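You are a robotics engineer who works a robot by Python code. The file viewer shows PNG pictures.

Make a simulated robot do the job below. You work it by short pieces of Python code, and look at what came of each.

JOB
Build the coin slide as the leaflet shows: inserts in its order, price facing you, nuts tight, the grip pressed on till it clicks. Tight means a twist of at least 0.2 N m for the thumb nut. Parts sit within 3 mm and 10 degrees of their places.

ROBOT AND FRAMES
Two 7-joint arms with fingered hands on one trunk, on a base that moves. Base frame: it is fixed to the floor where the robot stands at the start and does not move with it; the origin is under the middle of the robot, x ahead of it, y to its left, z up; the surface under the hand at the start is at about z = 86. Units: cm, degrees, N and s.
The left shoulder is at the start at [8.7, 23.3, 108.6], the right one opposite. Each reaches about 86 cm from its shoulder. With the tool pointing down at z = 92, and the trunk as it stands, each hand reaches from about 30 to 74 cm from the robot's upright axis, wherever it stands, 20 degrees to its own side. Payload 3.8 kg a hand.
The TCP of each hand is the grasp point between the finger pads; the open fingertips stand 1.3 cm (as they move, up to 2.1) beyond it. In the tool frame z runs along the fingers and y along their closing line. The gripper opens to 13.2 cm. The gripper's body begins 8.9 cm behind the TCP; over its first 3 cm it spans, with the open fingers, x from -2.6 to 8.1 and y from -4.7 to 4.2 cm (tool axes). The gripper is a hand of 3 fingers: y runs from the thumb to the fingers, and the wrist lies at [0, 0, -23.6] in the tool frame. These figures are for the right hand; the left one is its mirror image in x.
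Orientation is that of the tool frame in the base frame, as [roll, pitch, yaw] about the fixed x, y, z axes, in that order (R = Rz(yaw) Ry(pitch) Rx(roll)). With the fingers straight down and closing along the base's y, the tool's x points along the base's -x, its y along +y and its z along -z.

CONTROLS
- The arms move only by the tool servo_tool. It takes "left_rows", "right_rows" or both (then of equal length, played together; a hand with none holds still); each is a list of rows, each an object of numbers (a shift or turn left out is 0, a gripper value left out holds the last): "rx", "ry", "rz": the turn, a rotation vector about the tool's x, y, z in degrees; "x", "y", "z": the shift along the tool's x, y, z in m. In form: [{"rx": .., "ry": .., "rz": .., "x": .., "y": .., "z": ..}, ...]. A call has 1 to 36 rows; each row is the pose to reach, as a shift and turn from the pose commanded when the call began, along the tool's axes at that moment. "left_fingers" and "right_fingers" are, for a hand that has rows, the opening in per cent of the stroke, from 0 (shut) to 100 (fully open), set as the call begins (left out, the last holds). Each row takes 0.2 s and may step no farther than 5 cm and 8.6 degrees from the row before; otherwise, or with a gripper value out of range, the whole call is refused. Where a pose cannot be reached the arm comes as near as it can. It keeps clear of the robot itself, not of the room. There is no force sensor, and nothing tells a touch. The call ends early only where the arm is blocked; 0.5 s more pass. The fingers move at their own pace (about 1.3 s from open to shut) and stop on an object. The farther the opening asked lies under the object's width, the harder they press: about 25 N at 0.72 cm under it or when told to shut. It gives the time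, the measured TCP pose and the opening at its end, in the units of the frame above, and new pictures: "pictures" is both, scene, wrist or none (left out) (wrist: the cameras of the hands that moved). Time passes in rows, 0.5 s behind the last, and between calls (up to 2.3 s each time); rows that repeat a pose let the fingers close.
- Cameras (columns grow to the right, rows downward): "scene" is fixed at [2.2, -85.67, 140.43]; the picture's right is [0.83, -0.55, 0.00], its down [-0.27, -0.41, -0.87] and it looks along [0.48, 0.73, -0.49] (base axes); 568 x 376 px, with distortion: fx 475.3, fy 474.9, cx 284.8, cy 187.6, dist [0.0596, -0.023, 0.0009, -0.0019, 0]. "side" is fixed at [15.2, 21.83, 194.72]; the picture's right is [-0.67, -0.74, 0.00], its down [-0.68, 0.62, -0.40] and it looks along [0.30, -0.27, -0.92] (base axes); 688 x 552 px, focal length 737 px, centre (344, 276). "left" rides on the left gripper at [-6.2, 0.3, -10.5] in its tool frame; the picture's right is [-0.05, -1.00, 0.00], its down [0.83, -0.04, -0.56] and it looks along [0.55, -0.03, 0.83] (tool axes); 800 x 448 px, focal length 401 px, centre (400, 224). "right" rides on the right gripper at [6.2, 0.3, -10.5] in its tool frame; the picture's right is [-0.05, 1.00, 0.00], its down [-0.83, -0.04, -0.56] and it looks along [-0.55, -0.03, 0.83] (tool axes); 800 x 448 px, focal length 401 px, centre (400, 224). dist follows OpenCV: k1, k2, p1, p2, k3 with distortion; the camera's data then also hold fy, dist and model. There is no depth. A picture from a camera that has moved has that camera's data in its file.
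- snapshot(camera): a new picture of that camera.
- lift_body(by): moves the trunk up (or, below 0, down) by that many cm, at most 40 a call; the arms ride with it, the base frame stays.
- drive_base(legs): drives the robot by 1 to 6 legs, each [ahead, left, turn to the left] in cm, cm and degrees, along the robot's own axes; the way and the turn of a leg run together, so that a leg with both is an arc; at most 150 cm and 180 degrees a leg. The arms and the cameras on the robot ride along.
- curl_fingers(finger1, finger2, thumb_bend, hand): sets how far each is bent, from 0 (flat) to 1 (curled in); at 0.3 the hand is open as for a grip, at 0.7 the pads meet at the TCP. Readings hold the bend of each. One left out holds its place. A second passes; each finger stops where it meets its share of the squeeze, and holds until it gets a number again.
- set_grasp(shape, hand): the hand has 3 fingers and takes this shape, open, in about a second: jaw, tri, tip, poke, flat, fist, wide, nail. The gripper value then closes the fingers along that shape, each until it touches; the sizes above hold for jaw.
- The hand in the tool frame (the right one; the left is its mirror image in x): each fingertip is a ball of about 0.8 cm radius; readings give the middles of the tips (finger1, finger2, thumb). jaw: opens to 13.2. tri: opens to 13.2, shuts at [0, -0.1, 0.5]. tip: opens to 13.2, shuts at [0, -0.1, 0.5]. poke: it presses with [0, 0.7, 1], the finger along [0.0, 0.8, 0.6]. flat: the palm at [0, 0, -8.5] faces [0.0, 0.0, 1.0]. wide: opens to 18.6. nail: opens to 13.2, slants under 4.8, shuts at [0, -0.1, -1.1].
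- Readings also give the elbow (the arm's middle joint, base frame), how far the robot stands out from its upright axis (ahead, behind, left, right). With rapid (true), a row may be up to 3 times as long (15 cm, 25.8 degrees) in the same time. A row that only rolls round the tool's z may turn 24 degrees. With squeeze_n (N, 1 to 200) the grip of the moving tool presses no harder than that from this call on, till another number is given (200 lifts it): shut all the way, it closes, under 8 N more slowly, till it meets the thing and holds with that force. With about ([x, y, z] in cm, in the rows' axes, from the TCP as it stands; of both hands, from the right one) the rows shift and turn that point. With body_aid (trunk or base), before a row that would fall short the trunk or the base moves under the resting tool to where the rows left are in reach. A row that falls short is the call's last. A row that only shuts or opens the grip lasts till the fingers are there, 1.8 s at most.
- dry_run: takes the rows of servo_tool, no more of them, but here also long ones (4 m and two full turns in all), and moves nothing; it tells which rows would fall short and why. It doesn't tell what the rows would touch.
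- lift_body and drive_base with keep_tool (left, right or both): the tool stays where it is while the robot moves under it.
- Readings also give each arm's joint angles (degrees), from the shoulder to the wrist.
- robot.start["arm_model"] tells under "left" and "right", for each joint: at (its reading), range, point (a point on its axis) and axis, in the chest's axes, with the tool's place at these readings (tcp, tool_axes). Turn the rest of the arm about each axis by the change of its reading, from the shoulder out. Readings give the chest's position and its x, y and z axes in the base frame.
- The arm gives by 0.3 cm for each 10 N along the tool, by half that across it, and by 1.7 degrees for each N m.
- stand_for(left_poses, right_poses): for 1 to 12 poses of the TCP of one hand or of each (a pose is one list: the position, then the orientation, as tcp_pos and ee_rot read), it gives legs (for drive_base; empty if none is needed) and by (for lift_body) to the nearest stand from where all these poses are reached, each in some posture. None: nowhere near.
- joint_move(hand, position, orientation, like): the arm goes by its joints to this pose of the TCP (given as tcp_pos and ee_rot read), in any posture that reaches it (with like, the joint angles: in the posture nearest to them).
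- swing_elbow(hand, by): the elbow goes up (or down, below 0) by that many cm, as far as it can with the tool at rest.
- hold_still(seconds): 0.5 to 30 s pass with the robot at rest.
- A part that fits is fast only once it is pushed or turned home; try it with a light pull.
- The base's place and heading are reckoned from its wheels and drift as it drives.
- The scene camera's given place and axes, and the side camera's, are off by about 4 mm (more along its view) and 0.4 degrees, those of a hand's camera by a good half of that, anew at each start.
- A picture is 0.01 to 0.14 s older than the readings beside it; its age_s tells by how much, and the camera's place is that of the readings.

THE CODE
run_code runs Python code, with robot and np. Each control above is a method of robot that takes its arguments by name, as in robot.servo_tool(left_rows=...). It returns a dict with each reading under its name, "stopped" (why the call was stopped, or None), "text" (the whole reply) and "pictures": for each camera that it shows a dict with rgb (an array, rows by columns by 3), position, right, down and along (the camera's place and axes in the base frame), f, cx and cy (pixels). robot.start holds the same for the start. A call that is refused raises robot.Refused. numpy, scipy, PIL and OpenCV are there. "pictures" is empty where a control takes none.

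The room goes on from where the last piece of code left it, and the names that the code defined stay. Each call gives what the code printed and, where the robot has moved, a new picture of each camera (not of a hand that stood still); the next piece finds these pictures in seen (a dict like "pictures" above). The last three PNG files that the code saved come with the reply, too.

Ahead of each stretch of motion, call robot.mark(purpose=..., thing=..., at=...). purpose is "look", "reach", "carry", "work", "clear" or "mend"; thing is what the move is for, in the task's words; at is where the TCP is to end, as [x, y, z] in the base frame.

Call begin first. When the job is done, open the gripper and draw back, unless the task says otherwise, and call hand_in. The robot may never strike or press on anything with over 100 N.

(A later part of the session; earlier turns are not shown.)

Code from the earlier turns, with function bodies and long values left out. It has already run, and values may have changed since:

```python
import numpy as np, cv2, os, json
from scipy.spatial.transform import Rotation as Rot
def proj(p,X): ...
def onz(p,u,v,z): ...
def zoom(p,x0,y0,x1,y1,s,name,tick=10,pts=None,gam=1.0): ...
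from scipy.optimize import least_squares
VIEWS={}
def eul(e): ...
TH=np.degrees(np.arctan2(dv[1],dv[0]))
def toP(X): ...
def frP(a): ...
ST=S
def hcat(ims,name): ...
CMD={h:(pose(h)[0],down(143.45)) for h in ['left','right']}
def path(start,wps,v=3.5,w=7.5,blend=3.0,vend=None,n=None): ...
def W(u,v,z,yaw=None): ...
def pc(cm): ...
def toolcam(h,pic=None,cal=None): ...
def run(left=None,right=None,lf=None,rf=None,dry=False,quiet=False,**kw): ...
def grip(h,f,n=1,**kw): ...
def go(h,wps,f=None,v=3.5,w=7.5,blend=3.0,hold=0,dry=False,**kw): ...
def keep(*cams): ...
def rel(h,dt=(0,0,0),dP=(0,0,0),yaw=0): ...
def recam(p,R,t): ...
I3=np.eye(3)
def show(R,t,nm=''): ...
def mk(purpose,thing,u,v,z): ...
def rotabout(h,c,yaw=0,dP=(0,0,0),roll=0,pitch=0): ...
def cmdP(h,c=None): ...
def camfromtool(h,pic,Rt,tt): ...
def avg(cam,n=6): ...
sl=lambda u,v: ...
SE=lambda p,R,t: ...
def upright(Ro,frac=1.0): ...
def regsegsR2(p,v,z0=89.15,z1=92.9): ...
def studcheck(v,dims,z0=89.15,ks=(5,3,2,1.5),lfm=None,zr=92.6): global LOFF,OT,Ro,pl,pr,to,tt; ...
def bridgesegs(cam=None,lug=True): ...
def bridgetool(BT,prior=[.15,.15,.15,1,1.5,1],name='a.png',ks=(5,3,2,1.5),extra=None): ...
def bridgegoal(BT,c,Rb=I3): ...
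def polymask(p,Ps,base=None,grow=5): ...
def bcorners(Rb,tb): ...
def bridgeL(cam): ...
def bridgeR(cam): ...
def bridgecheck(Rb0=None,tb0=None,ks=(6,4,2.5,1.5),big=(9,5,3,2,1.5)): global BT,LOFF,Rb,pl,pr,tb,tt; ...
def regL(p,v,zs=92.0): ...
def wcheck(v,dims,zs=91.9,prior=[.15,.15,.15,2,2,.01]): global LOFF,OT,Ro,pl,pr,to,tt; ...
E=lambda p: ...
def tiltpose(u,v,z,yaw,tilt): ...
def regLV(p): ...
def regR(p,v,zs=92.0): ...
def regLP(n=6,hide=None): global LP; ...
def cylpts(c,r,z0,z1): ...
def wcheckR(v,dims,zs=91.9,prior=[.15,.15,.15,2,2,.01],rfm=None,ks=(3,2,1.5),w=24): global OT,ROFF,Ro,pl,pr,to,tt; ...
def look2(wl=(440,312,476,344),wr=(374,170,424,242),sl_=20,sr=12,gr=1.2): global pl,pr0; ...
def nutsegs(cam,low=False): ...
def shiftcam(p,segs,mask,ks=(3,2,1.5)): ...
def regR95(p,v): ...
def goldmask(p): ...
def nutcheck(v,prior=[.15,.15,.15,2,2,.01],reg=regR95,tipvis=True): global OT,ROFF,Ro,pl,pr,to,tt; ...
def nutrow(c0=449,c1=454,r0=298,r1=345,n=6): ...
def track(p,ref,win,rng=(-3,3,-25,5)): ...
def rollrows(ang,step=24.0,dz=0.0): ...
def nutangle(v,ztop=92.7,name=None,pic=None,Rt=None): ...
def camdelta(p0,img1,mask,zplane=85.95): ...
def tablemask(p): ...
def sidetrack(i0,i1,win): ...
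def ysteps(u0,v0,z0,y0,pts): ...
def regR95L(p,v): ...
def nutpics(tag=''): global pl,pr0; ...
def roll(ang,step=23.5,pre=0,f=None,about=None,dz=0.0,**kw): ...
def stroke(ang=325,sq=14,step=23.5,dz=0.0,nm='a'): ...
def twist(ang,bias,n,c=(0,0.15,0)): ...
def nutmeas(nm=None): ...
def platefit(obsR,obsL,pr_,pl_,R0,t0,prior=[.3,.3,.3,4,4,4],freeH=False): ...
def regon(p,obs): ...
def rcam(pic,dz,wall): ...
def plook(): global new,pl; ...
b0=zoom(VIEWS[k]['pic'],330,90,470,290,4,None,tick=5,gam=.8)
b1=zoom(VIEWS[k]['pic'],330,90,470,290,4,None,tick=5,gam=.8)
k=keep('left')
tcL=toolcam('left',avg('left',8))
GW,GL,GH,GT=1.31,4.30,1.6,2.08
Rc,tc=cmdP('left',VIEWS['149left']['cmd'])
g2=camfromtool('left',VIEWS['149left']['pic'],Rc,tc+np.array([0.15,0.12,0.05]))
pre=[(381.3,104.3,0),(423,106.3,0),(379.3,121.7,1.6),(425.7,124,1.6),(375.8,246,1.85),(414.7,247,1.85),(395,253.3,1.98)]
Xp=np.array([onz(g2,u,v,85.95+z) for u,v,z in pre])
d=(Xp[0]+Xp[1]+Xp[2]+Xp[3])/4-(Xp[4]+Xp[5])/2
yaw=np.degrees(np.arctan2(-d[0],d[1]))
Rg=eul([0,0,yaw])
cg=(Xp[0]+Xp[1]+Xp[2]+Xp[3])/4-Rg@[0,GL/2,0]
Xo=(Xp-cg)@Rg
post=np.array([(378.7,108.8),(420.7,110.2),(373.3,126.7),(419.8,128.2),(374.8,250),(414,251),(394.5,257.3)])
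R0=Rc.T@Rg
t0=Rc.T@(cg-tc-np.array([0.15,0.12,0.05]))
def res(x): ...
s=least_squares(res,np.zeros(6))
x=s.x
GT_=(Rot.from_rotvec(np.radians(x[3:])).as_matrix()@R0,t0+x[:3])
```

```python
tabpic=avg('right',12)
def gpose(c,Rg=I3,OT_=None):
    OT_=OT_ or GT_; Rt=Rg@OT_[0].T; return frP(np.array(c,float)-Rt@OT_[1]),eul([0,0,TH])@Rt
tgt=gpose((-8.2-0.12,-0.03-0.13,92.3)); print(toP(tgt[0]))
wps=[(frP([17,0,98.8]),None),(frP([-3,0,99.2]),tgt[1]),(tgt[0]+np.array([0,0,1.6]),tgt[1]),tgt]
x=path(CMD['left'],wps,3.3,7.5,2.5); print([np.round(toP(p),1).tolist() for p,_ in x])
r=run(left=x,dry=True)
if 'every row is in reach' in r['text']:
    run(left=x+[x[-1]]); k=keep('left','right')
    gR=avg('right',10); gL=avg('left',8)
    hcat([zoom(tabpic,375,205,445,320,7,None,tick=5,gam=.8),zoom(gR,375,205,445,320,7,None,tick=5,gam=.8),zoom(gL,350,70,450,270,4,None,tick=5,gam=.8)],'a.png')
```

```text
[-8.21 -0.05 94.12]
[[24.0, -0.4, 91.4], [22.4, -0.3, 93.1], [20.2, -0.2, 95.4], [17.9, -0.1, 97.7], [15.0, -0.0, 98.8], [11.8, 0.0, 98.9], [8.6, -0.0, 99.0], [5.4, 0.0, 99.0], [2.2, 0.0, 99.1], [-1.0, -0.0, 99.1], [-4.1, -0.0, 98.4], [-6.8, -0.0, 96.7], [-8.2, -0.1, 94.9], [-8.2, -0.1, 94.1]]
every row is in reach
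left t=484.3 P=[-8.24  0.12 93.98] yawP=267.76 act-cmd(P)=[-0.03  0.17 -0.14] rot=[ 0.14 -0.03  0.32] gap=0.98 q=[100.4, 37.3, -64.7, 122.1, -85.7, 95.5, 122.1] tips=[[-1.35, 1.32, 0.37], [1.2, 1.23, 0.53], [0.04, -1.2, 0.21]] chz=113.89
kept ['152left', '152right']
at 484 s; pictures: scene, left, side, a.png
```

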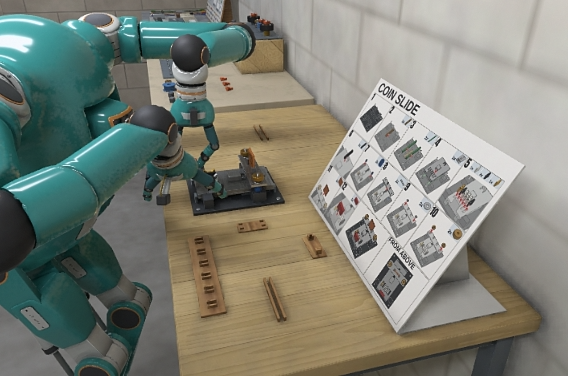

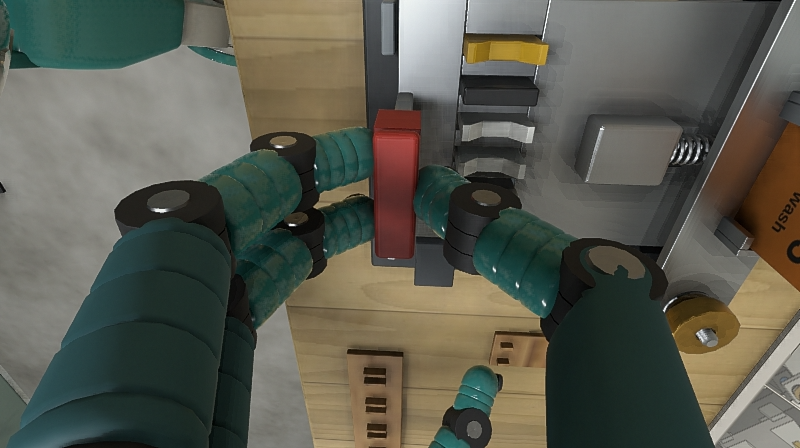

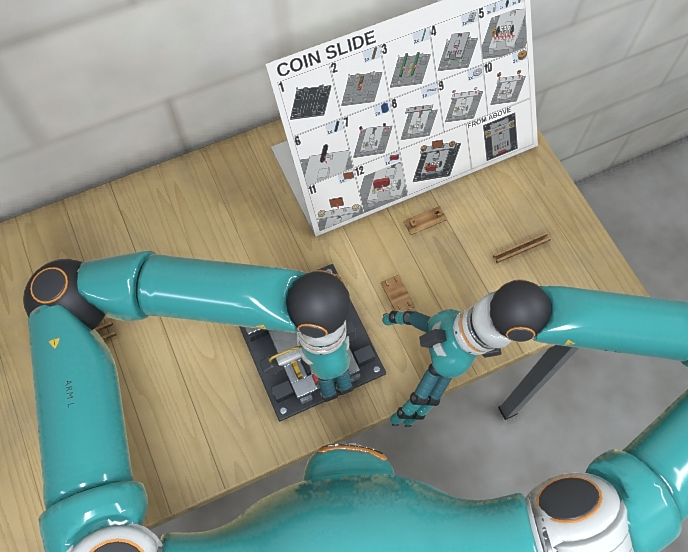

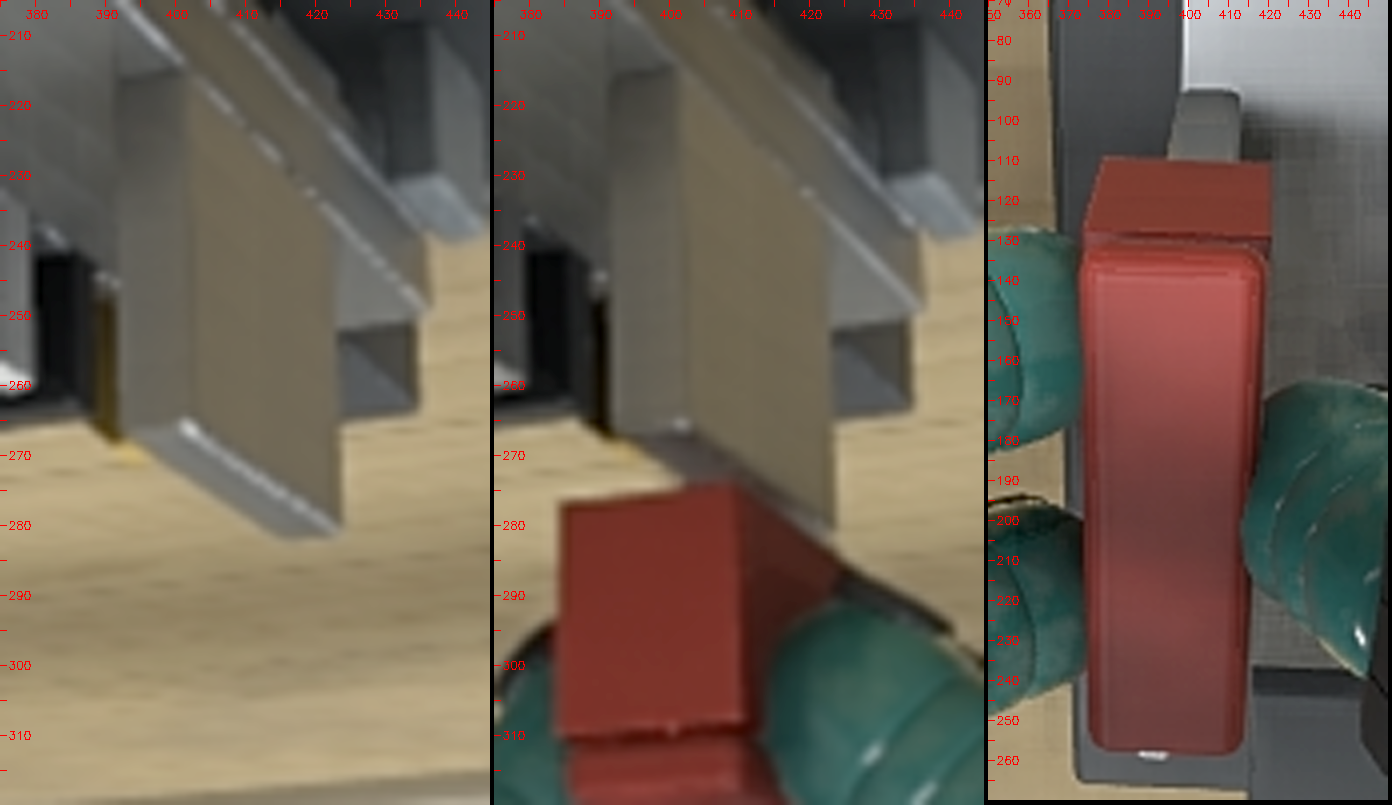

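```python
hcat([zoom(gL,372,84,428,134,14,None,tick=2,gam=.8),zoom(gR,378,258,430,316,13,None,tick=2,gam=.8)],'a.png')
TU,TV,TZ0=-8.25,0.0,88.84
def gsolve(gR_pts,gL_pts,tabL,tabL_lines,init=None):
    Rc,tc=cmdP('left'); cL=camfromtool('left',gL,Rc,tc+np.array([0.1,0.15,-0.05])); Rc2,tc2=cmdP('right'); cR=camfromtool('right',gR,Rc2,tc2+np.array([-0.05,0.1,-0.1]))
    Rg0=Rc@GT_[0]; tg0=Rc@GT_[1]+tc+np.array([0.1,0.15,-0.05])
    def mv(c,x,piv): 
        R=Rot.from_rotvec(np.radians(x[3:6])).as_matrix(); t=np.array(piv)+x[:3]-R@piv; return recam(c,R.T,-R.T@t)
    def un(x):
        return mv(cL,x[0:6],tc),mv(cR,x[6:12],tc2),Rot.from_rotvec(np.radians(x[15:18])).as_matrix()@Rg0,tg0+x[12:15],0.52+x[18],3.5+x[19],91.68+x[20]
    def res(x):
        l,r_,Rg,tg,TT,TW,TZ=un(x); T=lambda a,b,c:np.array([TU+a*TT/2,TV+b*TW/2,TZ0+c*(TZ-TZ0)]); G=lambda X:Rg@np.array(X)+tg; o=[]
        for k_,u,v in TABR: o+=list((proj(r_,T(*k_))[0]-[u,v])/.4)
        for k_,u,v in tabL: o+=list((proj(l,T(*k_))[0]-[u,v])/.4)
        def ld(p,A,B,u,v):
            a,b=proj(p,[A,B]); d=(b-a)/np.linalg.norm(b-a); return (d[0]*(v-a[1])-d[1]*(u-a[0]))/.4
        for A,B,u,v in tabL_lines: o.append(ld(l,T(*A),T(*B),u,v))
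        for X,u,v in gR_pts[:-1]: o+=list((proj(r_,G(X))[0]-[u,v])/.4)
        X,u,v=gR_pts[-1]; o.append(ld(r_,G(X[0]),G(X[1]),u,v))
        e=(proj(l,Xo@Rg.T+tg)-gL_pts); e[4:6,1]*=.2; e[6,0]*=.2; o+=list(e.ravel()/.4)
        return np.r_[o,x/([.15,.15,.12,.25,.25,.3]*2+[1,1,1,5,5,5,.03,.04,.08])]
    s=least_squares(res,np.zeros(21)); x=s.x; l,r_,Rg,tg,TT,TW,TZ=un(x); sd=np.sqrt(np.diag(np.linalg.inv(s.jac.T@s.jac)))
    print('res',np.round(s.fun[:-21]*.4,1)); print('camL',x[:6],'camR',x[6:12]); print('tab',TT,TW,TZ)
    print('grip - tab top',tg-[TU,TV,TZ],'sd',sd[12:15],'rpy',Rot.from_matrix(Rg).as_euler('xyz',degrees=True),'sd',sd[15:18])
    return Rg,tg,TZ,l,r_
TABR=[((1,-1,1),392.3,266.7),((-1,-1,1),402.3,265.7),((-1,1,1),424,281),((1,1,1),415.5,282),((1,-1,0),391.3,215.5),((-1,-1,0),401,214.3)]
w,l_=0.645,2.15
gR_pts=[((w,-l_,0),384.3,276.7),((-w,-l_,0),409.5,273.6),((w,-l_,1.6),383.6,310.3),((-w,-l_,1.6),411,308),(((-w,-l_,0),(-w,l_,0)),425,286)]
gL_pts=post+np.array([0,0.2])
tabL=[((-1,1,0),398,92.5),((1,1,0),412.5,93)]
tabL_lines=[((-1,1,0),(-1,1,1),395.2,109.5),((1,1,0),(1,1,1),412.5,110.3),((-1,1,0),(-1,3,0),398.5,10)]
Rg,tg,TZ,cl_,cr_=gsolve(gR_pts,gL_pts,tabL,tabL_lines[:2])
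```

```text
res [-0.1  0.3  0.3  0.   0.1 -0.1 -0.6 -0.1 -0.1  0.1  0.1 -0.4  0.5  0.   0.4 -0.   0.1 -1.  -0.2  0.2 -0.2  0.3  0.8 -0.  -0.6 -0.   0.6  0.  -0.1
 -0.2 -0.3  0.1  0.2  0.1  0.3  0.1 -0.  -0.2  0.  -0.1 -0. ]
camL [-0.11  0.01 -0.1   0.21 -0.22 -0.12] camR [ 0.07 -0.01 -0.15 -0.42 -0.05 -0.1 ]
tab 0.5502303098697338 3.520039316116237 91.5920848426402
grip - tab top [-0.08  0.01  0.57] sd [0.01 0.02 0.03] rpy [ 0.56 -0.02 -0.22] sd [0.37 0.36 0.24]
at 484 s; pictures: a.png
```

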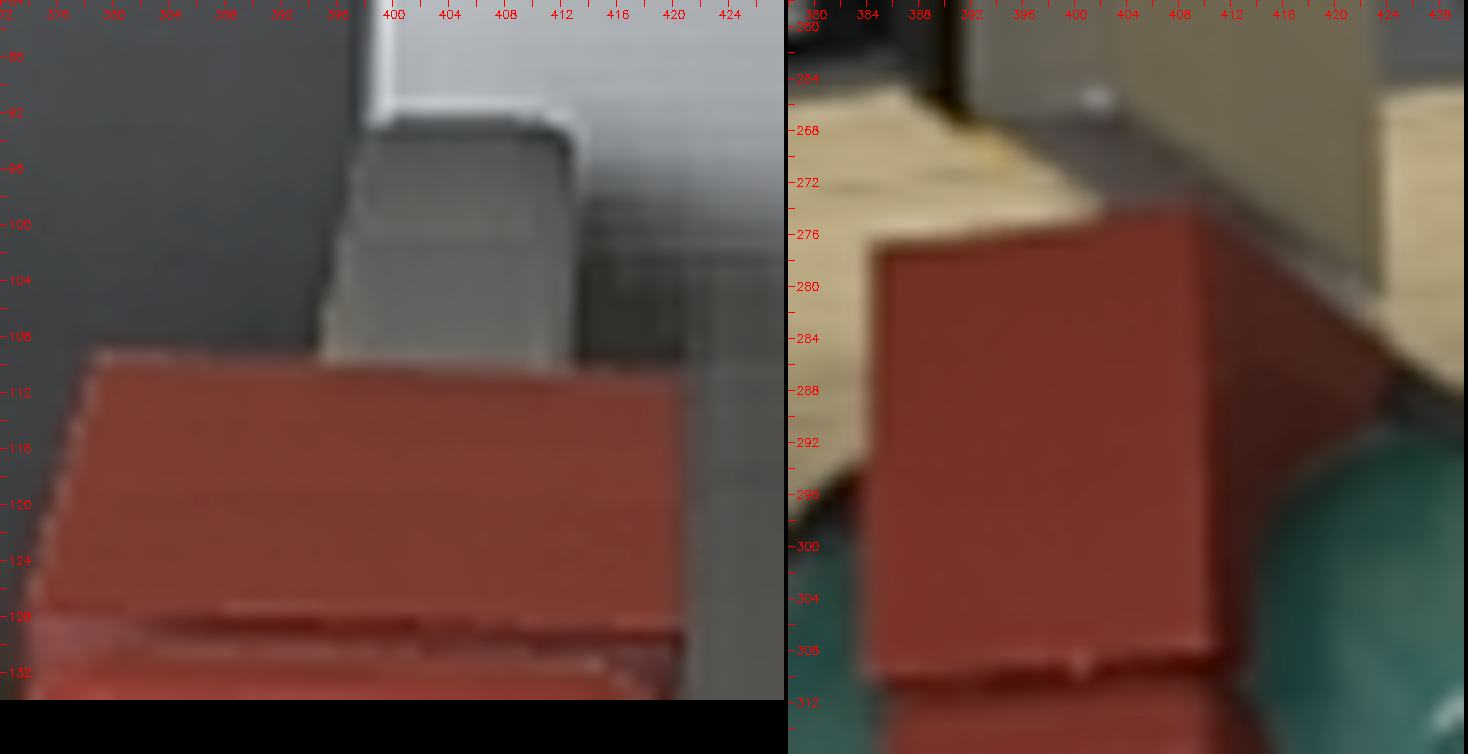

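```python
go('left',[rotabout('left',(0,0,-1.8),yaw=0.2,roll=-0.4,dP=(0.08,-0.01,-0.47))],v=0.5,hold=1)
def glook(wr=(378,246,430,310)):
    global gR,gL
    gR=avg('right',10); gL=avg('left',8)
    hcat([zoom(gL,372,84,428,134,14,None,tick=2,gam=.8),zoom(gR,*wr,13,None,tick=2,gam=.8)],'a.png')
glook()
```

```text
left t=484.8 P=[-8.18  0.17 93.77] yawP=268.26 act-cmd(P)=[-0.05  0.22  0.12] rot=[-0.03  0.05  0.02] gap=0.98 q=[99.8, 37.6, -64.8, 122.2, -86.4, 94.9, 122.2] tips=[[-1.35, 1.32, 0.37], [1.2, 1.23, 0.53], [0.04, -1.2, 0.21]] chz=113.89
at 485 s; pictures: scene, left, side, a.png
```

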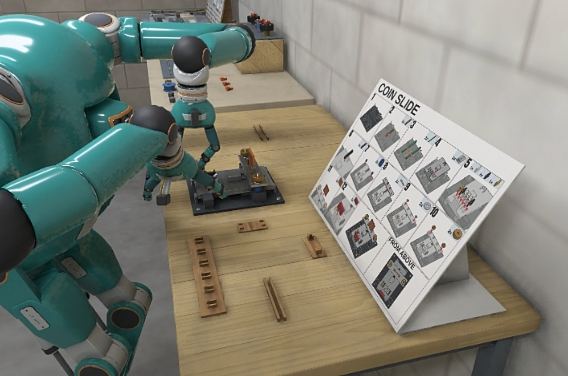

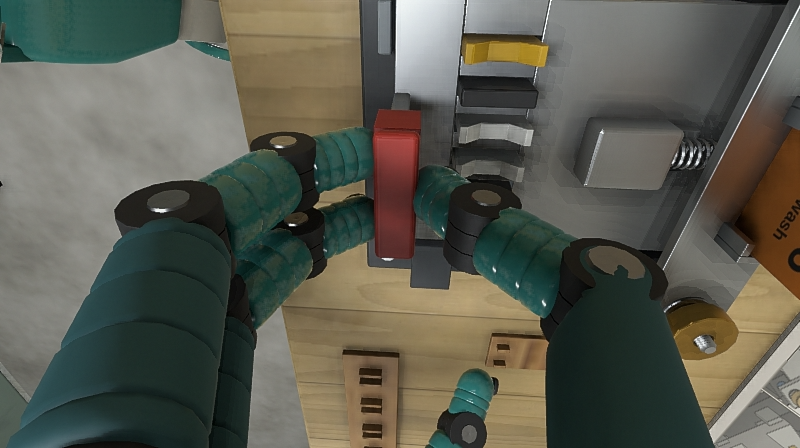

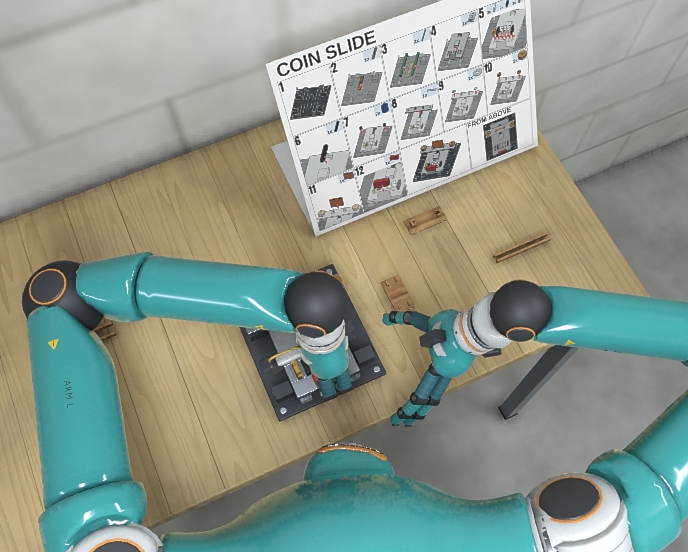

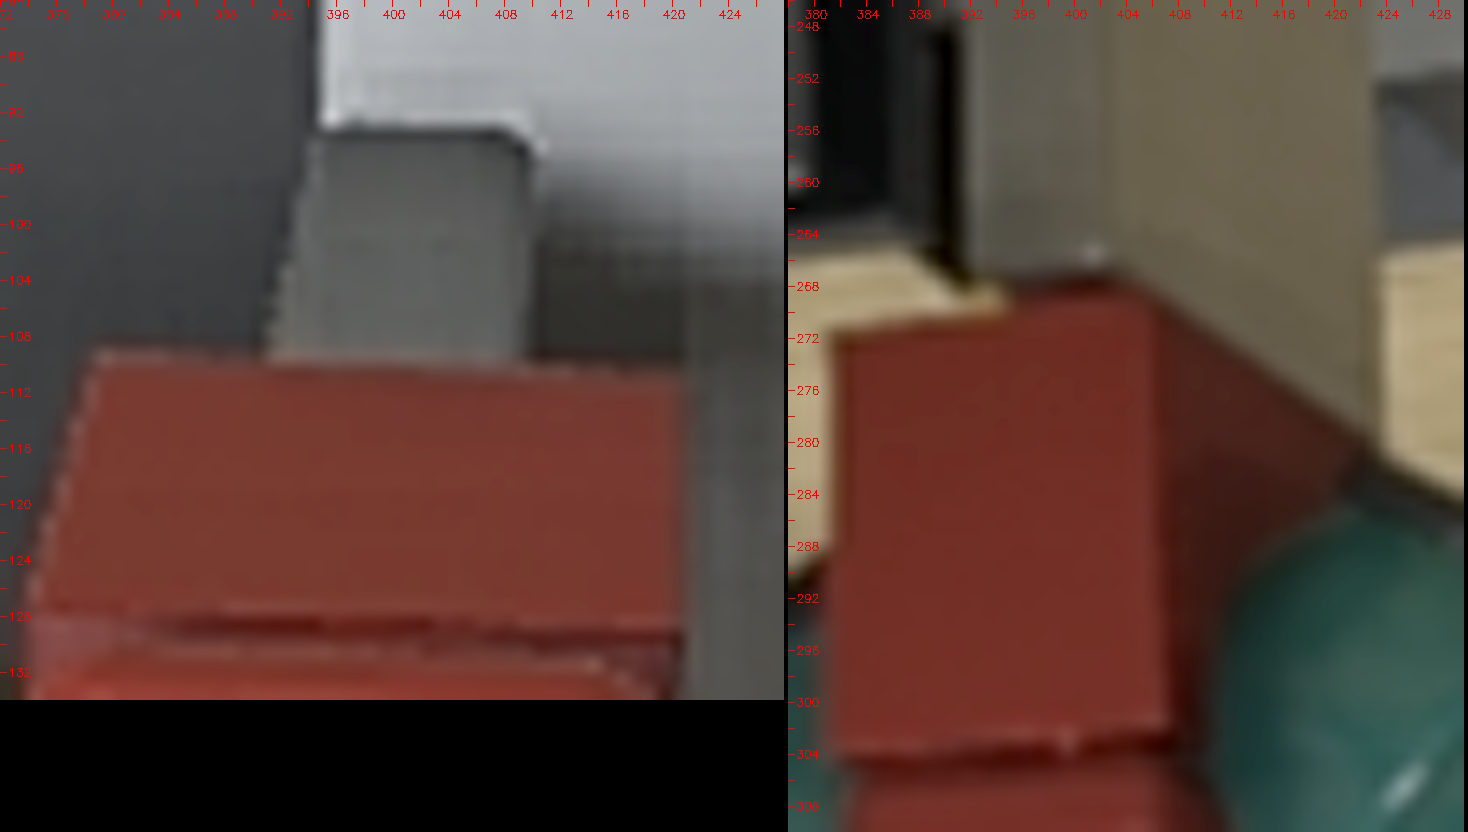

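```python
gR_pts=[((w,-l_,0),381.4,271.4),((-w,-l_,0),406.0,268.2),((w,-l_,1.6),380.8,304.5),((-w,-l_,1.6),407.5,302.0),(((-w,-l_,0),(-w,l_,0)),421.5,280)]
tabL=[((-1,1,0),394.6,93.1),((1,1,0),409.7,93.5)]
tabL_lines=[((-1,1,0),(-1,1,1),391.2,109.5),((1,1,0),(1,1,1),409.4,110.3)]
Rg,tg,TZ,cl_,cr_=gsolve(gR_pts,gL_pts,tabL,tabL_lines)
```

```text
res [-0.2  0.4  0.4  0.   0.2 -0.2 -0.7 -0.1 -0.2  0.2  0.2 -0.3  0.5 -0.1  0.3  0.1  0.3 -1.2 -0.3  0.1  0.   0.2  0.6  0.  -0.4  0.   0.6  0.1 -0.1
 -0.1 -0.3  0.1  0.2  0.1  0.2  0.2  0.  -0.2  0.  -0.1  0.1]
camL [-0.07 -0.02  0.06  0.16 -0.14  0.  ] camR [ 0.05 -0.05 -0.14 -0.41 -0.07 -0.15]
tab 0.5606605976335385 3.523292562379112 91.59461475184816
grip - tab top [ 0.05 -0.02  0.28] sd [0.01 0.02 0.03] rpy [ 0.08 -0.06  0.16] sd [0.37 0.36 0.24]
at 485 s; pictures: none, as the robot has not moved
```

```python
a=rel('left',dP=(-0.045,0.015,-0.1)); b=rel('left',dP=(-0.045,0.015,-0.7))
run(left=[a]+path(a,[b],0.2))
glook((378,232,430,296))
```

```text
left t=486.4 P=[-8.2   0.18 92.85] yawP=268.23 act-cmd(P)=[-0.03  0.21 -0.1 ] rot=[ 0.03 -0.04  0.05] gap=0.98 q=[99.0, 37.4, -65.6, 122.6, -87.5, 94.5, 122.3] tips=[[-1.35, 1.32, 0.37], [1.2, 1.23, 0.53], [0.04, -1.2, 0.21]] chz=113.89
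at 486 s; pictures: scene, left, side, a.png
```

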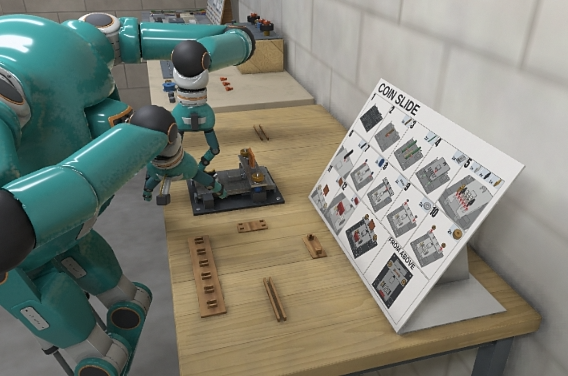

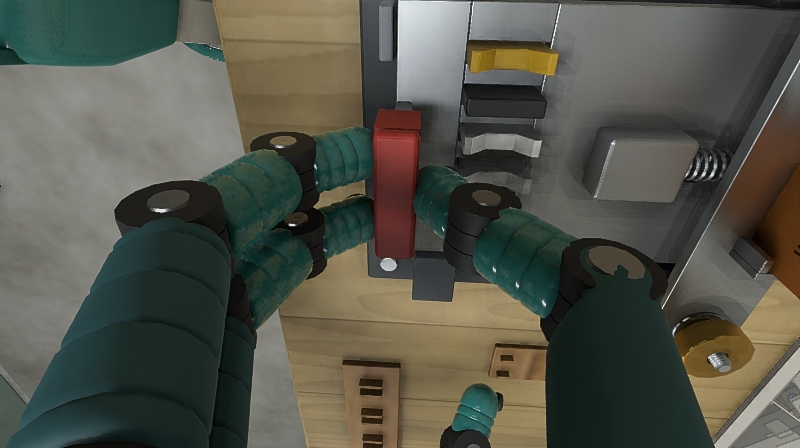

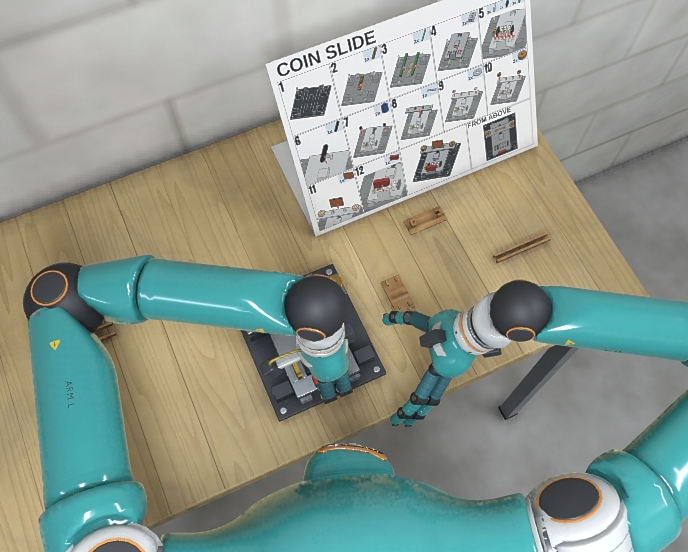

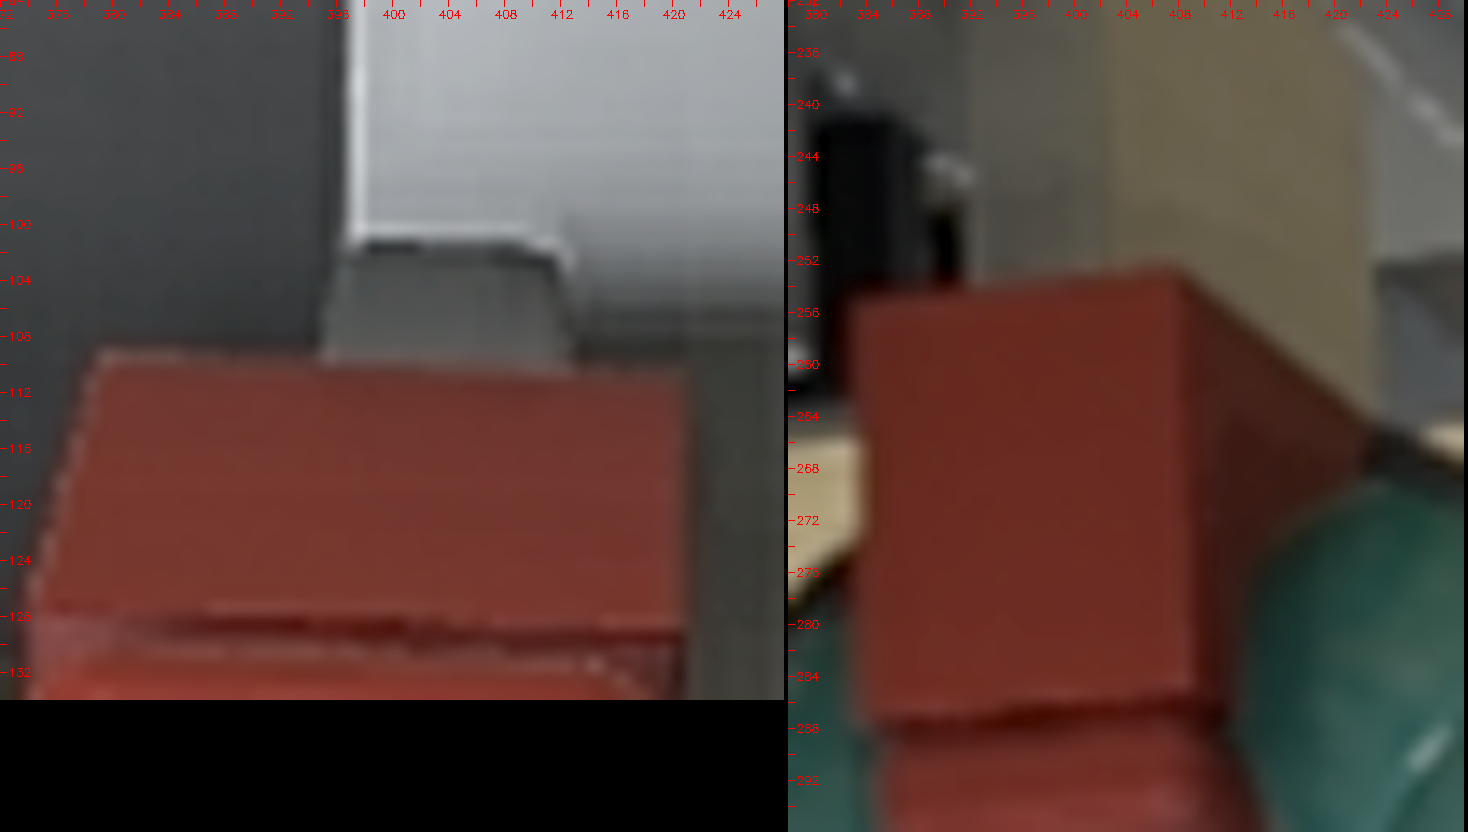

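```python
mk('work','grip',-8.2,0,91.6)
def gdepth(y):  # row of the near bottom corner (+u) in the right camera -> how far the grip is on the tab
    zs=np.linspace(89.5,92.2,55); ys=[proj(cr_,(TU+0.645,-2.15,z))[0][1] for z in zs]; return TZ-np.interp(y,ys,zs)
print('depth now',gdepth(255.2))
go('left',[rel('left',dP=(0.01,0,-1.15))],v=0.3,hold=1)
glook((378,212,430,276))
print([ (y,round(gdepth(y),2)) for y in range(228,246,2)])
```

```text
depth now 0.5523047104381931
left t=487.9 P=[-8.16  0.02 92.04] yawP=268.20 act-cmd(P)=[0.   0.06 0.24] rot=[0.11 0.16 0.09] gap=1.01 q=[98.0, 37.2, -66.5, 122.5, -89.0, 93.8, 122.0] tips=[[-1.35, 1.32, 0.37], [1.2, 1.23, 0.53], [0.04, -1.2, 0.21]] chz=113.89
[(228, np.float64(1.99)), (230, np.float64(1.88)), (232, np.float64(1.78)), (234, np.float64(1.67)), (236, np.float64(1.56)), (238, np.float64(1.45)), (240, np.float64(1.35)), (242, np.float64(1.24)), (244, np.float64(1.14))]
at 488 s; pictures: scene, left, side, a.png
```

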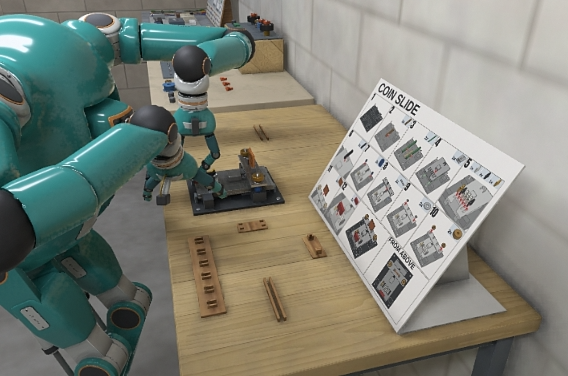

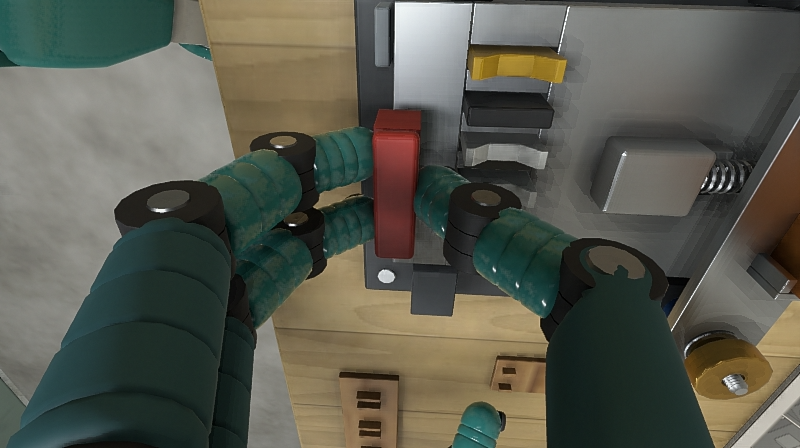

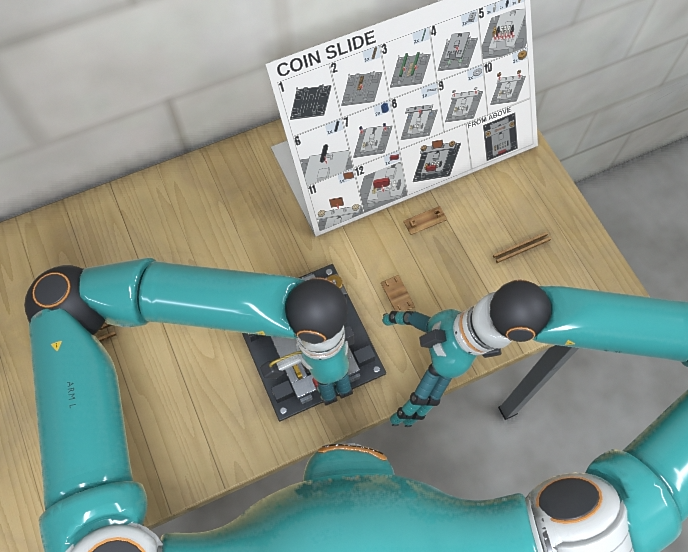

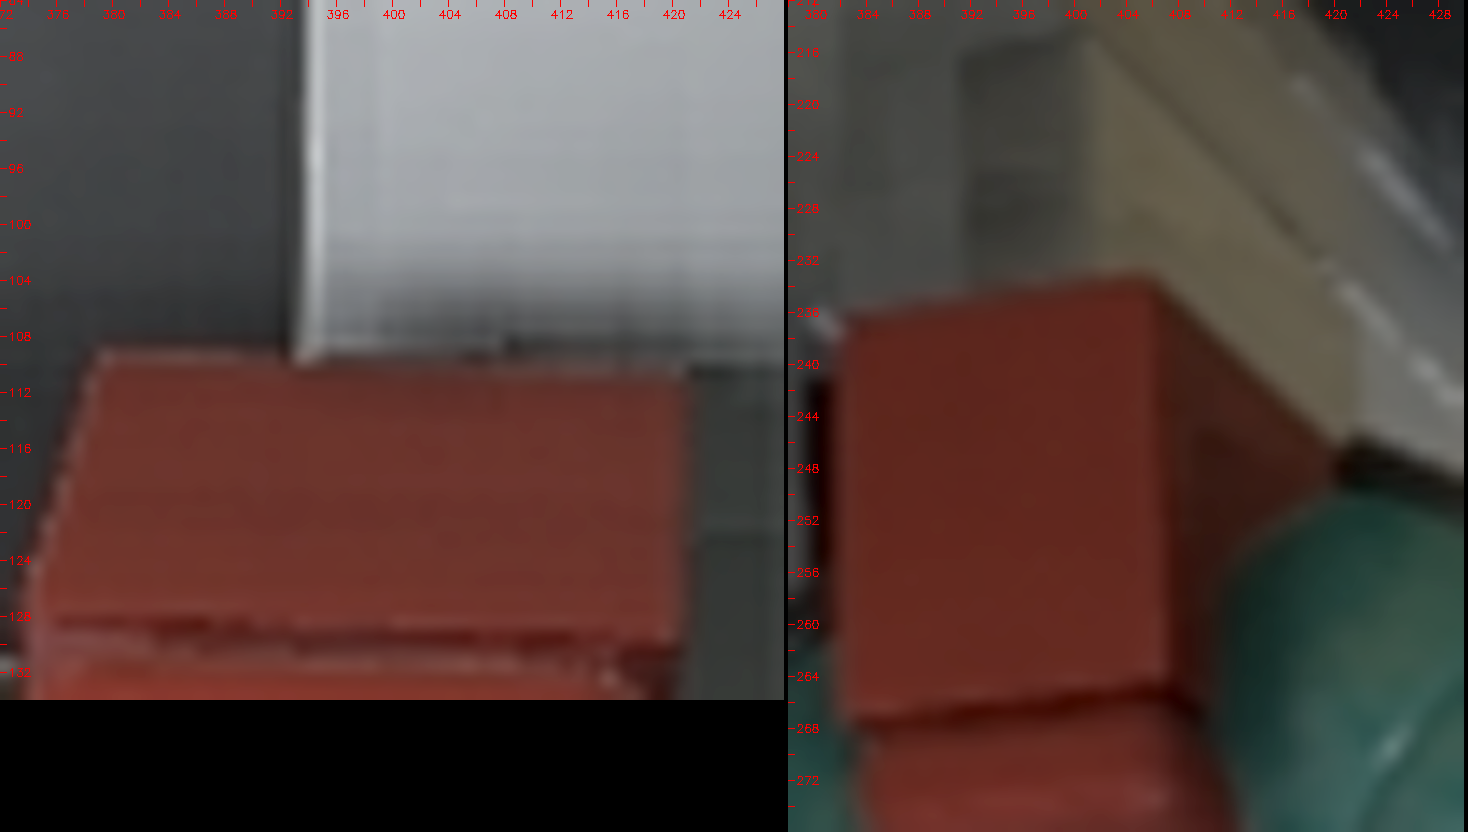

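```python
zoom(gR,290,195,460,320,7,'a.png',tick=5,gam=.7)
```

```text
at 488 s; pictures: a.png
```

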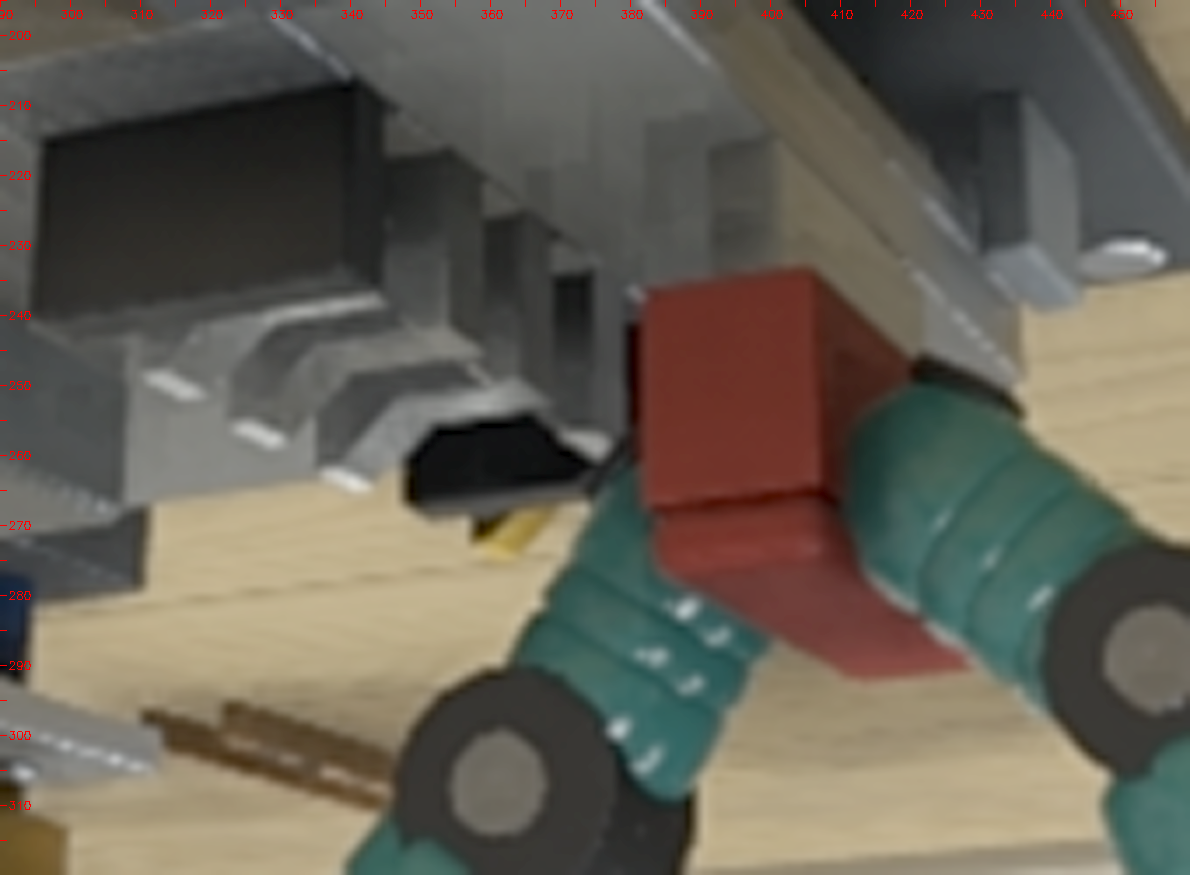

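```python
print(cmdP('left'), cmdP('right'))
glook((378,212,430,276))
```

```text
(array([[-0.03, -1.  , -0.05],
       [-1.  ,  0.03, -0.01],
       [ 0.01,  0.05, -1.  ]]), array([-8.16, -0.03, 91.8 ])) (array([[-0.25, -0.95,  0.18],
       [-0.78,  0.31,  0.55],
       [-0.57,  0.  , -0.82]]), array([-11.3,  -9.5,  92.5]))
at 488 s; pictures: a.png
```

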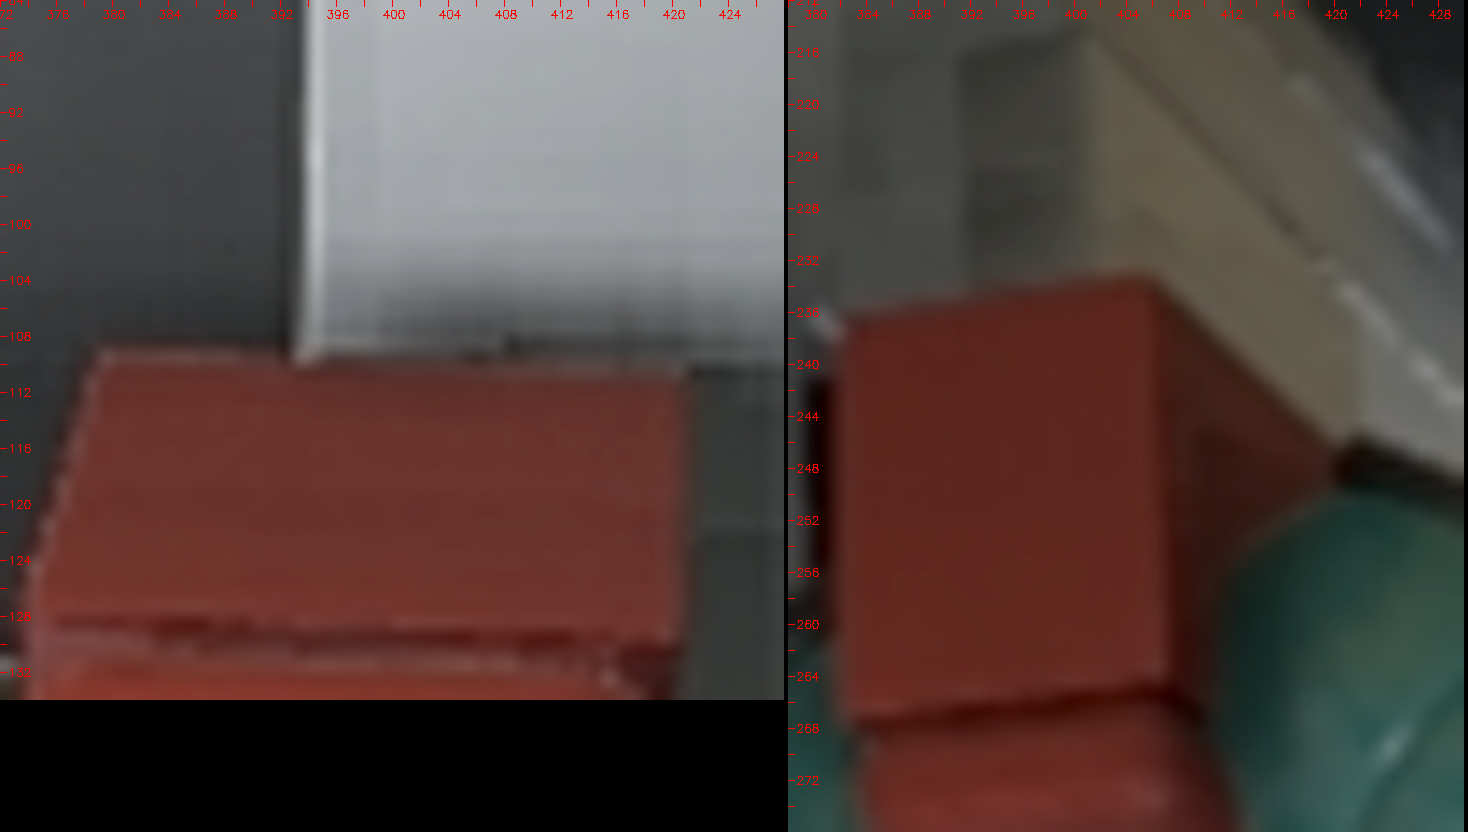

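```python
from PIL import Image
print(type(gR), gR.keys() if isinstance(gR,dict) else gR.shape)
def rgbof(p): return np.clip(p['rgb'] if isinstance(p,dict) else p,0,255).astype(np.uint8)
Image.fromarray(np.vstack([rgbof(gR),rgbof(gL)])).save('a.png')
s=avg('side',4); c=avg('scene',4)
hcat([zoom(s,0,0,688,552,1,None,tick=100),zoom(c,0,0,568,376,1,None,tick=100)],'b.png')
print({k:v for k,v in ST.items()} if isinstance(ST,dict) else ST)
gR0,gL0=gR,gL
```

```text
ng: [12.22, 22.42, -36.6]\nstands out: [43.9, 28.0, 36.3, 58.1]\nchest position: [13.77, 21.42, 113.89]\nchest axes: [[0.7631, -0.566, -0.312], [0.5957, 0.8032, -0.0001], [0.2506, -0.1858, 0.9501]]", 'time': 487.9, 'left_tcp_pos': [37.76, 3.71, 92.0], 'left_ee_rot': [177.0, -0.6, -110.1], 'left_finger_gap': 1.01, 'left_shape': 'jaw', 'left_bend': [0.68, 0.68, 0.67], 'left_fingertips': [[-1.35, 1.32, 0.37], [1.2, 1.23, 0.53], [0.04, -1.2, 0.21]], 'left_joint angles': [98.0, 37.2, -66.5, 122.5, -89.0, 93.8, 122.0], 'left_elbow': [60.75, 23.95, 112.46], 'right_tcp_pos': [31.83, -4.34, 92.54], 'right_ee_rot': [-179.9, 35.0, -126.4], 'right_finger_gap': 13.14, 'right_shape': 'jaw', 'right_bend': [0.29, 0.3, 0.31], 'right_fingertips': [[1.16, 7.44, 0.5], [-1.21, 7.41, 0.52], [-0.03, -7.56, 0.43]], 'right_joint angles': [63.1, 78.5, -44.8, 141.6, -86.2, 58.2, 74.4], 'right_elbow': [-0.97, -32.06, 111.03], 'trunk travel left (down, up)': [-43.5, 4.7], 'robot x, y, heading': [12.22, 22.42, -36.6], 'stands out': [43.9, 28.0, 36.3, 58.1], 'chest position': [13.77, 21.42, 113.89], 'chest axes': [[0.7631, -0.566, -0.312], [0.5957, 0.8032, -0.0001], [0.2506, -0.1858, 0.9501]], 'pictures': {'scene': {'position': array([  2.2 , -85.67, 140.43]), 'right': array([ 0.83, -0.55,  0.  ]), 'down': array([-0.27, -0.41, -0.87]), 'along':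 array([ 0.48,  0.73, -0.49]), 'f': 475.3, 'cx': 284.8, 'cy': 187.6, 'fy': 474.9, 'dist': array([ 0.06, -0.02,  0.  , -0.  ,  0.  ]), 'model': 'radial', 'age_s': 0.045, 'rgb': array([[[115, 108, 100],
        [116, 110, 102],
        [118, 111, 104],
        ...,
        [204, 201, 194],
        [205, 201, 194],
        [204, 200, 194]],

       [[115, 109, 102],
        [115, 109, 101],
        [116, 110, 102],
        ...,
        [204, 200, 194],
        [204, 199, 194],
        [204, 199, 193]],

       [[115, 108, 101],
        [113, 108, 100],
        [115, 110, 102],
        ...,
        [204, 199, 193],
        [204, 200, 194],
        [203, 199, 193]],

       ...,

       [[ 41,  74,  71],
        [ 42,  75,  72],
        [ 42,  74,  72],
        ...,
        [121, 120, 113],
        [120, 119, 113],
        [118, 118, 112]],

       [[ 42,  73,  70],
        [ 43,  75,  72],
        [ 43,  74,  71],
        ...,
        [123, 123, 116],
        [121, 120, 114],
        [120, 119, 114]],

       [[ 44,  74,  72],
        [ 45,  74,  72],
        [ 44,  74,  70],
        ...,
        [123, 123, 116],
        [124, 123, 117],
        [122, 120, 116]]], shape=(376, 568, 3), dtype=uint8)}, 'right': {'position': array([ 27.29, -28.07, 124.67]), 'right': array([ 0.05,  1.  , -0.  ]), 'down': array([ 0.83, -0.04,  0.56]), 'along': array([ 0.55, -0.03, -0.83]), 'f': 400.6, 'cx': 400.0, 'cy': 224.0, 'age_s': 0.038, 'rgb': array([[[109, 110, 103],
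        [110, 110, 104],
        [109, 109, 103],
        ...,
        [164, 145, 108],
        [160, 142, 105],
        [158, 139, 103]],

       [[110, 111, 105],
        [110, 110, 104],
        [110, 109, 104],
        ...,
        [163, 144, 107],
        [160, 142, 105],
        [157, 139, 103]],

       [[110, 110, 105],
        [110, 110, 104],
        [109, 109, 104],
        ...,
        [161, 142, 105],
        [160, 142, 105],
        [166, 148, 111]],

       ...,

       [[150, 149, 142],
        [150, 149, 142],
        [149, 149, 141],
        ...,
        [ 47,  79,  84],
        [ 48,  80,  85],
        [ 49,  80,  85]],

       [[149, 149, 144],
        [149, 149, 142],
        [149, 149, 141],
        ...,
        [ 47,  80,  84],
        [ 49,  80,  85],
        [ 48,  80,  84]],

       [[147, 148, 143],
        [148, 149, 142],
        [150, 150, 142],
        ...,
        [ 47,  80,  84],
        [ 48,  79,  84],
        [ 50,  80,  85]]], shape=(448, 800, 3), dtype=uint8)}, 'left': {'position': array([ 57.06,  -0.31, 109.13]), 'right': array([ 0.05, -1.  ,  0.  ]), 'down': array([-0.83, -0.04,  0.56]), 'along': array([-0.55, -0.03, -0.83]), 'f': 400.6, 'cx': 400.0, 'cy': 224.0, 'age_s': 0.018, 'rgb': array([[[174, 179, 186],
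        [175, 180, 187],
        [171, 177, 184],
        ...,
        [143, 142, 137],
        [133, 132, 127],
        [ 84,  83,  78]],

       [[184, 190, 196],
        [182, 188, 195],
        [183, 188, 196],
        ...,
        [146, 145, 140],
        [146, 144, 139],
        [138, 137, 131]],

       [[176, 183, 189],
        [176, 182, 190],
        [176, 181, 190],
        ...,
        [121, 120, 117],
        [139, 137, 132],
        [145, 142, 136]],

       ...,

       [[ 33,  49,  48],
        [ 32,  49,  48],
        [ 31,  48,  47],
        ...,
        [ 51,  51,  45],
        [ 55,  55,  50],
        [ 45,  43,  40]],

       [[ 31,  47,  46],
        [ 33,  49,  48],
        [ 32,  49,  47],
        ...,
        [ 32,  32,  27],
        [ 39,  39,  34],
        [ 27,  26,  22]],

       [[ 32,  48,  47],
        [ 33,  50,  48],
        [ 32,  48,  47],
        ...,
        [ 35,  37,  30],
        [ 56,  58,  52],
        [ 71,  71,  66]]], shape=(448, 800, 3), dtype=uint8)}, 'side': {'position': array([ 15.2 ,  21.83, 194.72]), 'right': array([-0.67, -0.74,  0.  ]), 'down': array([-0.68,  0.62, -0.4 ]), 'along': array([ 0.3 , -0.27, -0.92]), 'f': 736.9, 'cx': 344.0, 'cy': 276.0, 'age_s': 0.02, 'rgb': array([[[181, 181, 177],
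        [181, 180, 177],
        [182, 181, 178],
        ...,
        [165, 165, 161],
        [166, 166, 162],
        [165, 165, 160]],

       [[182, 180, 177],
        [181, 180, 177],
        [182, 181, 178],
        ...,
        [164, 164, 160],
        [164, 164, 160],
        [162, 163, 158]],

       [[180, 179, 175],
        [182, 180, 177],
        [182, 180, 177],
        ...,
        [160, 160, 157],
        [159, 160, 157],
        [160, 162, 157]],

       ...,

       [[194, 173, 133],
        [194, 174, 134],
        [194, 174, 134],
        ...,
        [ 84, 187, 190],
        [ 85, 187, 191],
        [ 85, 186, 191]],

       [[196, 176, 137],
        [193, 172, 133],
        [194, 175, 135],
        ...,
        [ 83, 187, 190],
        [ 85, 187, 191],
        [ 84, 186, 191]],

       [[195, 174, 137],
        [197, 177, 139],
        [196, 176, 138],
        ...,
        [ 85, 189, 192],
        [ 85, 187, 192],
        [ 88, 189, 194]]], shape=(552, 688, 3), dtype=uint8)}}, 'arm_model': {'left': {'at': [128.56, 39.87, -73.23, 83.56, -75.16, 97.79, -16.35], 'range': [[-66.0, 170.0], [-23.0, 147.0], [-147.0, 147.0], [2.0, 144.0], [-164.0, 164.0], [-115.0, 115.0], [-172.0, 172.0]], 'point': [[2.0, 17.39, 0.0], [3.6, 23.31, 3.16], [10.57, 25.23, 9.58], [27.18, 26.81, 25.07], [31.06, 18.67, 29.32], [34.89, -0.56, 34.33], [37.37, -0.56, 29.42]], 'axis': [[0.0, -0.9553, -0.2955], [-0.6233, -0.2311, 0.7471], [-0.7215, -0.1984, -0.6634], [0.6838, -0.0536, -0.7277], [-0.189, 0.9503, -0.2476], [0.8564, 0.2829, 0.432], [-0.4505, 0.0004, 0.8928]], 'slides': [False, False, False, False, False, False, False], 'tcp': [45.54, -0.57, 13.23], 'tool_axes': [[-0.8928, -0.0014, -0.4505], [-0.0011, 1.0, -0.001], [0.4505, -0.0004, -0.8928]]}, 'right': {'at': [37.68, 139.1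, 21.26, 107.79, -34.67, 98.9, 128.37], 'range': [[-66.0, 170.0], [-23.0, 147.0], [-147.0, 147.0], [2.0, 144.0], [-164.0, 164.0], [-115.0, 115.0], [-172.0, 172.0]], 'point': [[2.0, -17.39, 0.0], [3.25, -24.17, 0.41], [0.12, -30.81, 6.7], [-5.55, -45.07, 23.51], [-0.04, -40.79, 30.63], [12.55, -28.38, 40.49], [15.02, -28.38, 35.58]], 'axis': [[0.0, -0.9553, 0.2955], [-0.7914, -0.1807, -0.584], [-0.3231, -0.6873, 0.6505], [-0.7706, 0.5902, 0.2408], [0.6218, 0.6132, 0.4871], [-0.5542, 0.7841, -0.2795], [0.4505, 0.0001, -0.8928]], 'slides': [False, False, False, False, False, False, False], 'tcp': [23.19, -28.37, 19.39], 'tool_axes': [[-0.8928, 0.0001, -0.4505], [0.0, 1.0, 0.0001], [0.4505, 0.0001, -0.8928]]}}, "left joints allow a turn about the tool's z of": [290.0, -50.0], "right joints allow a turn about the tool's z of": [90.0, -240.0]}
at 488 s; pictures: a.png, b.png
```

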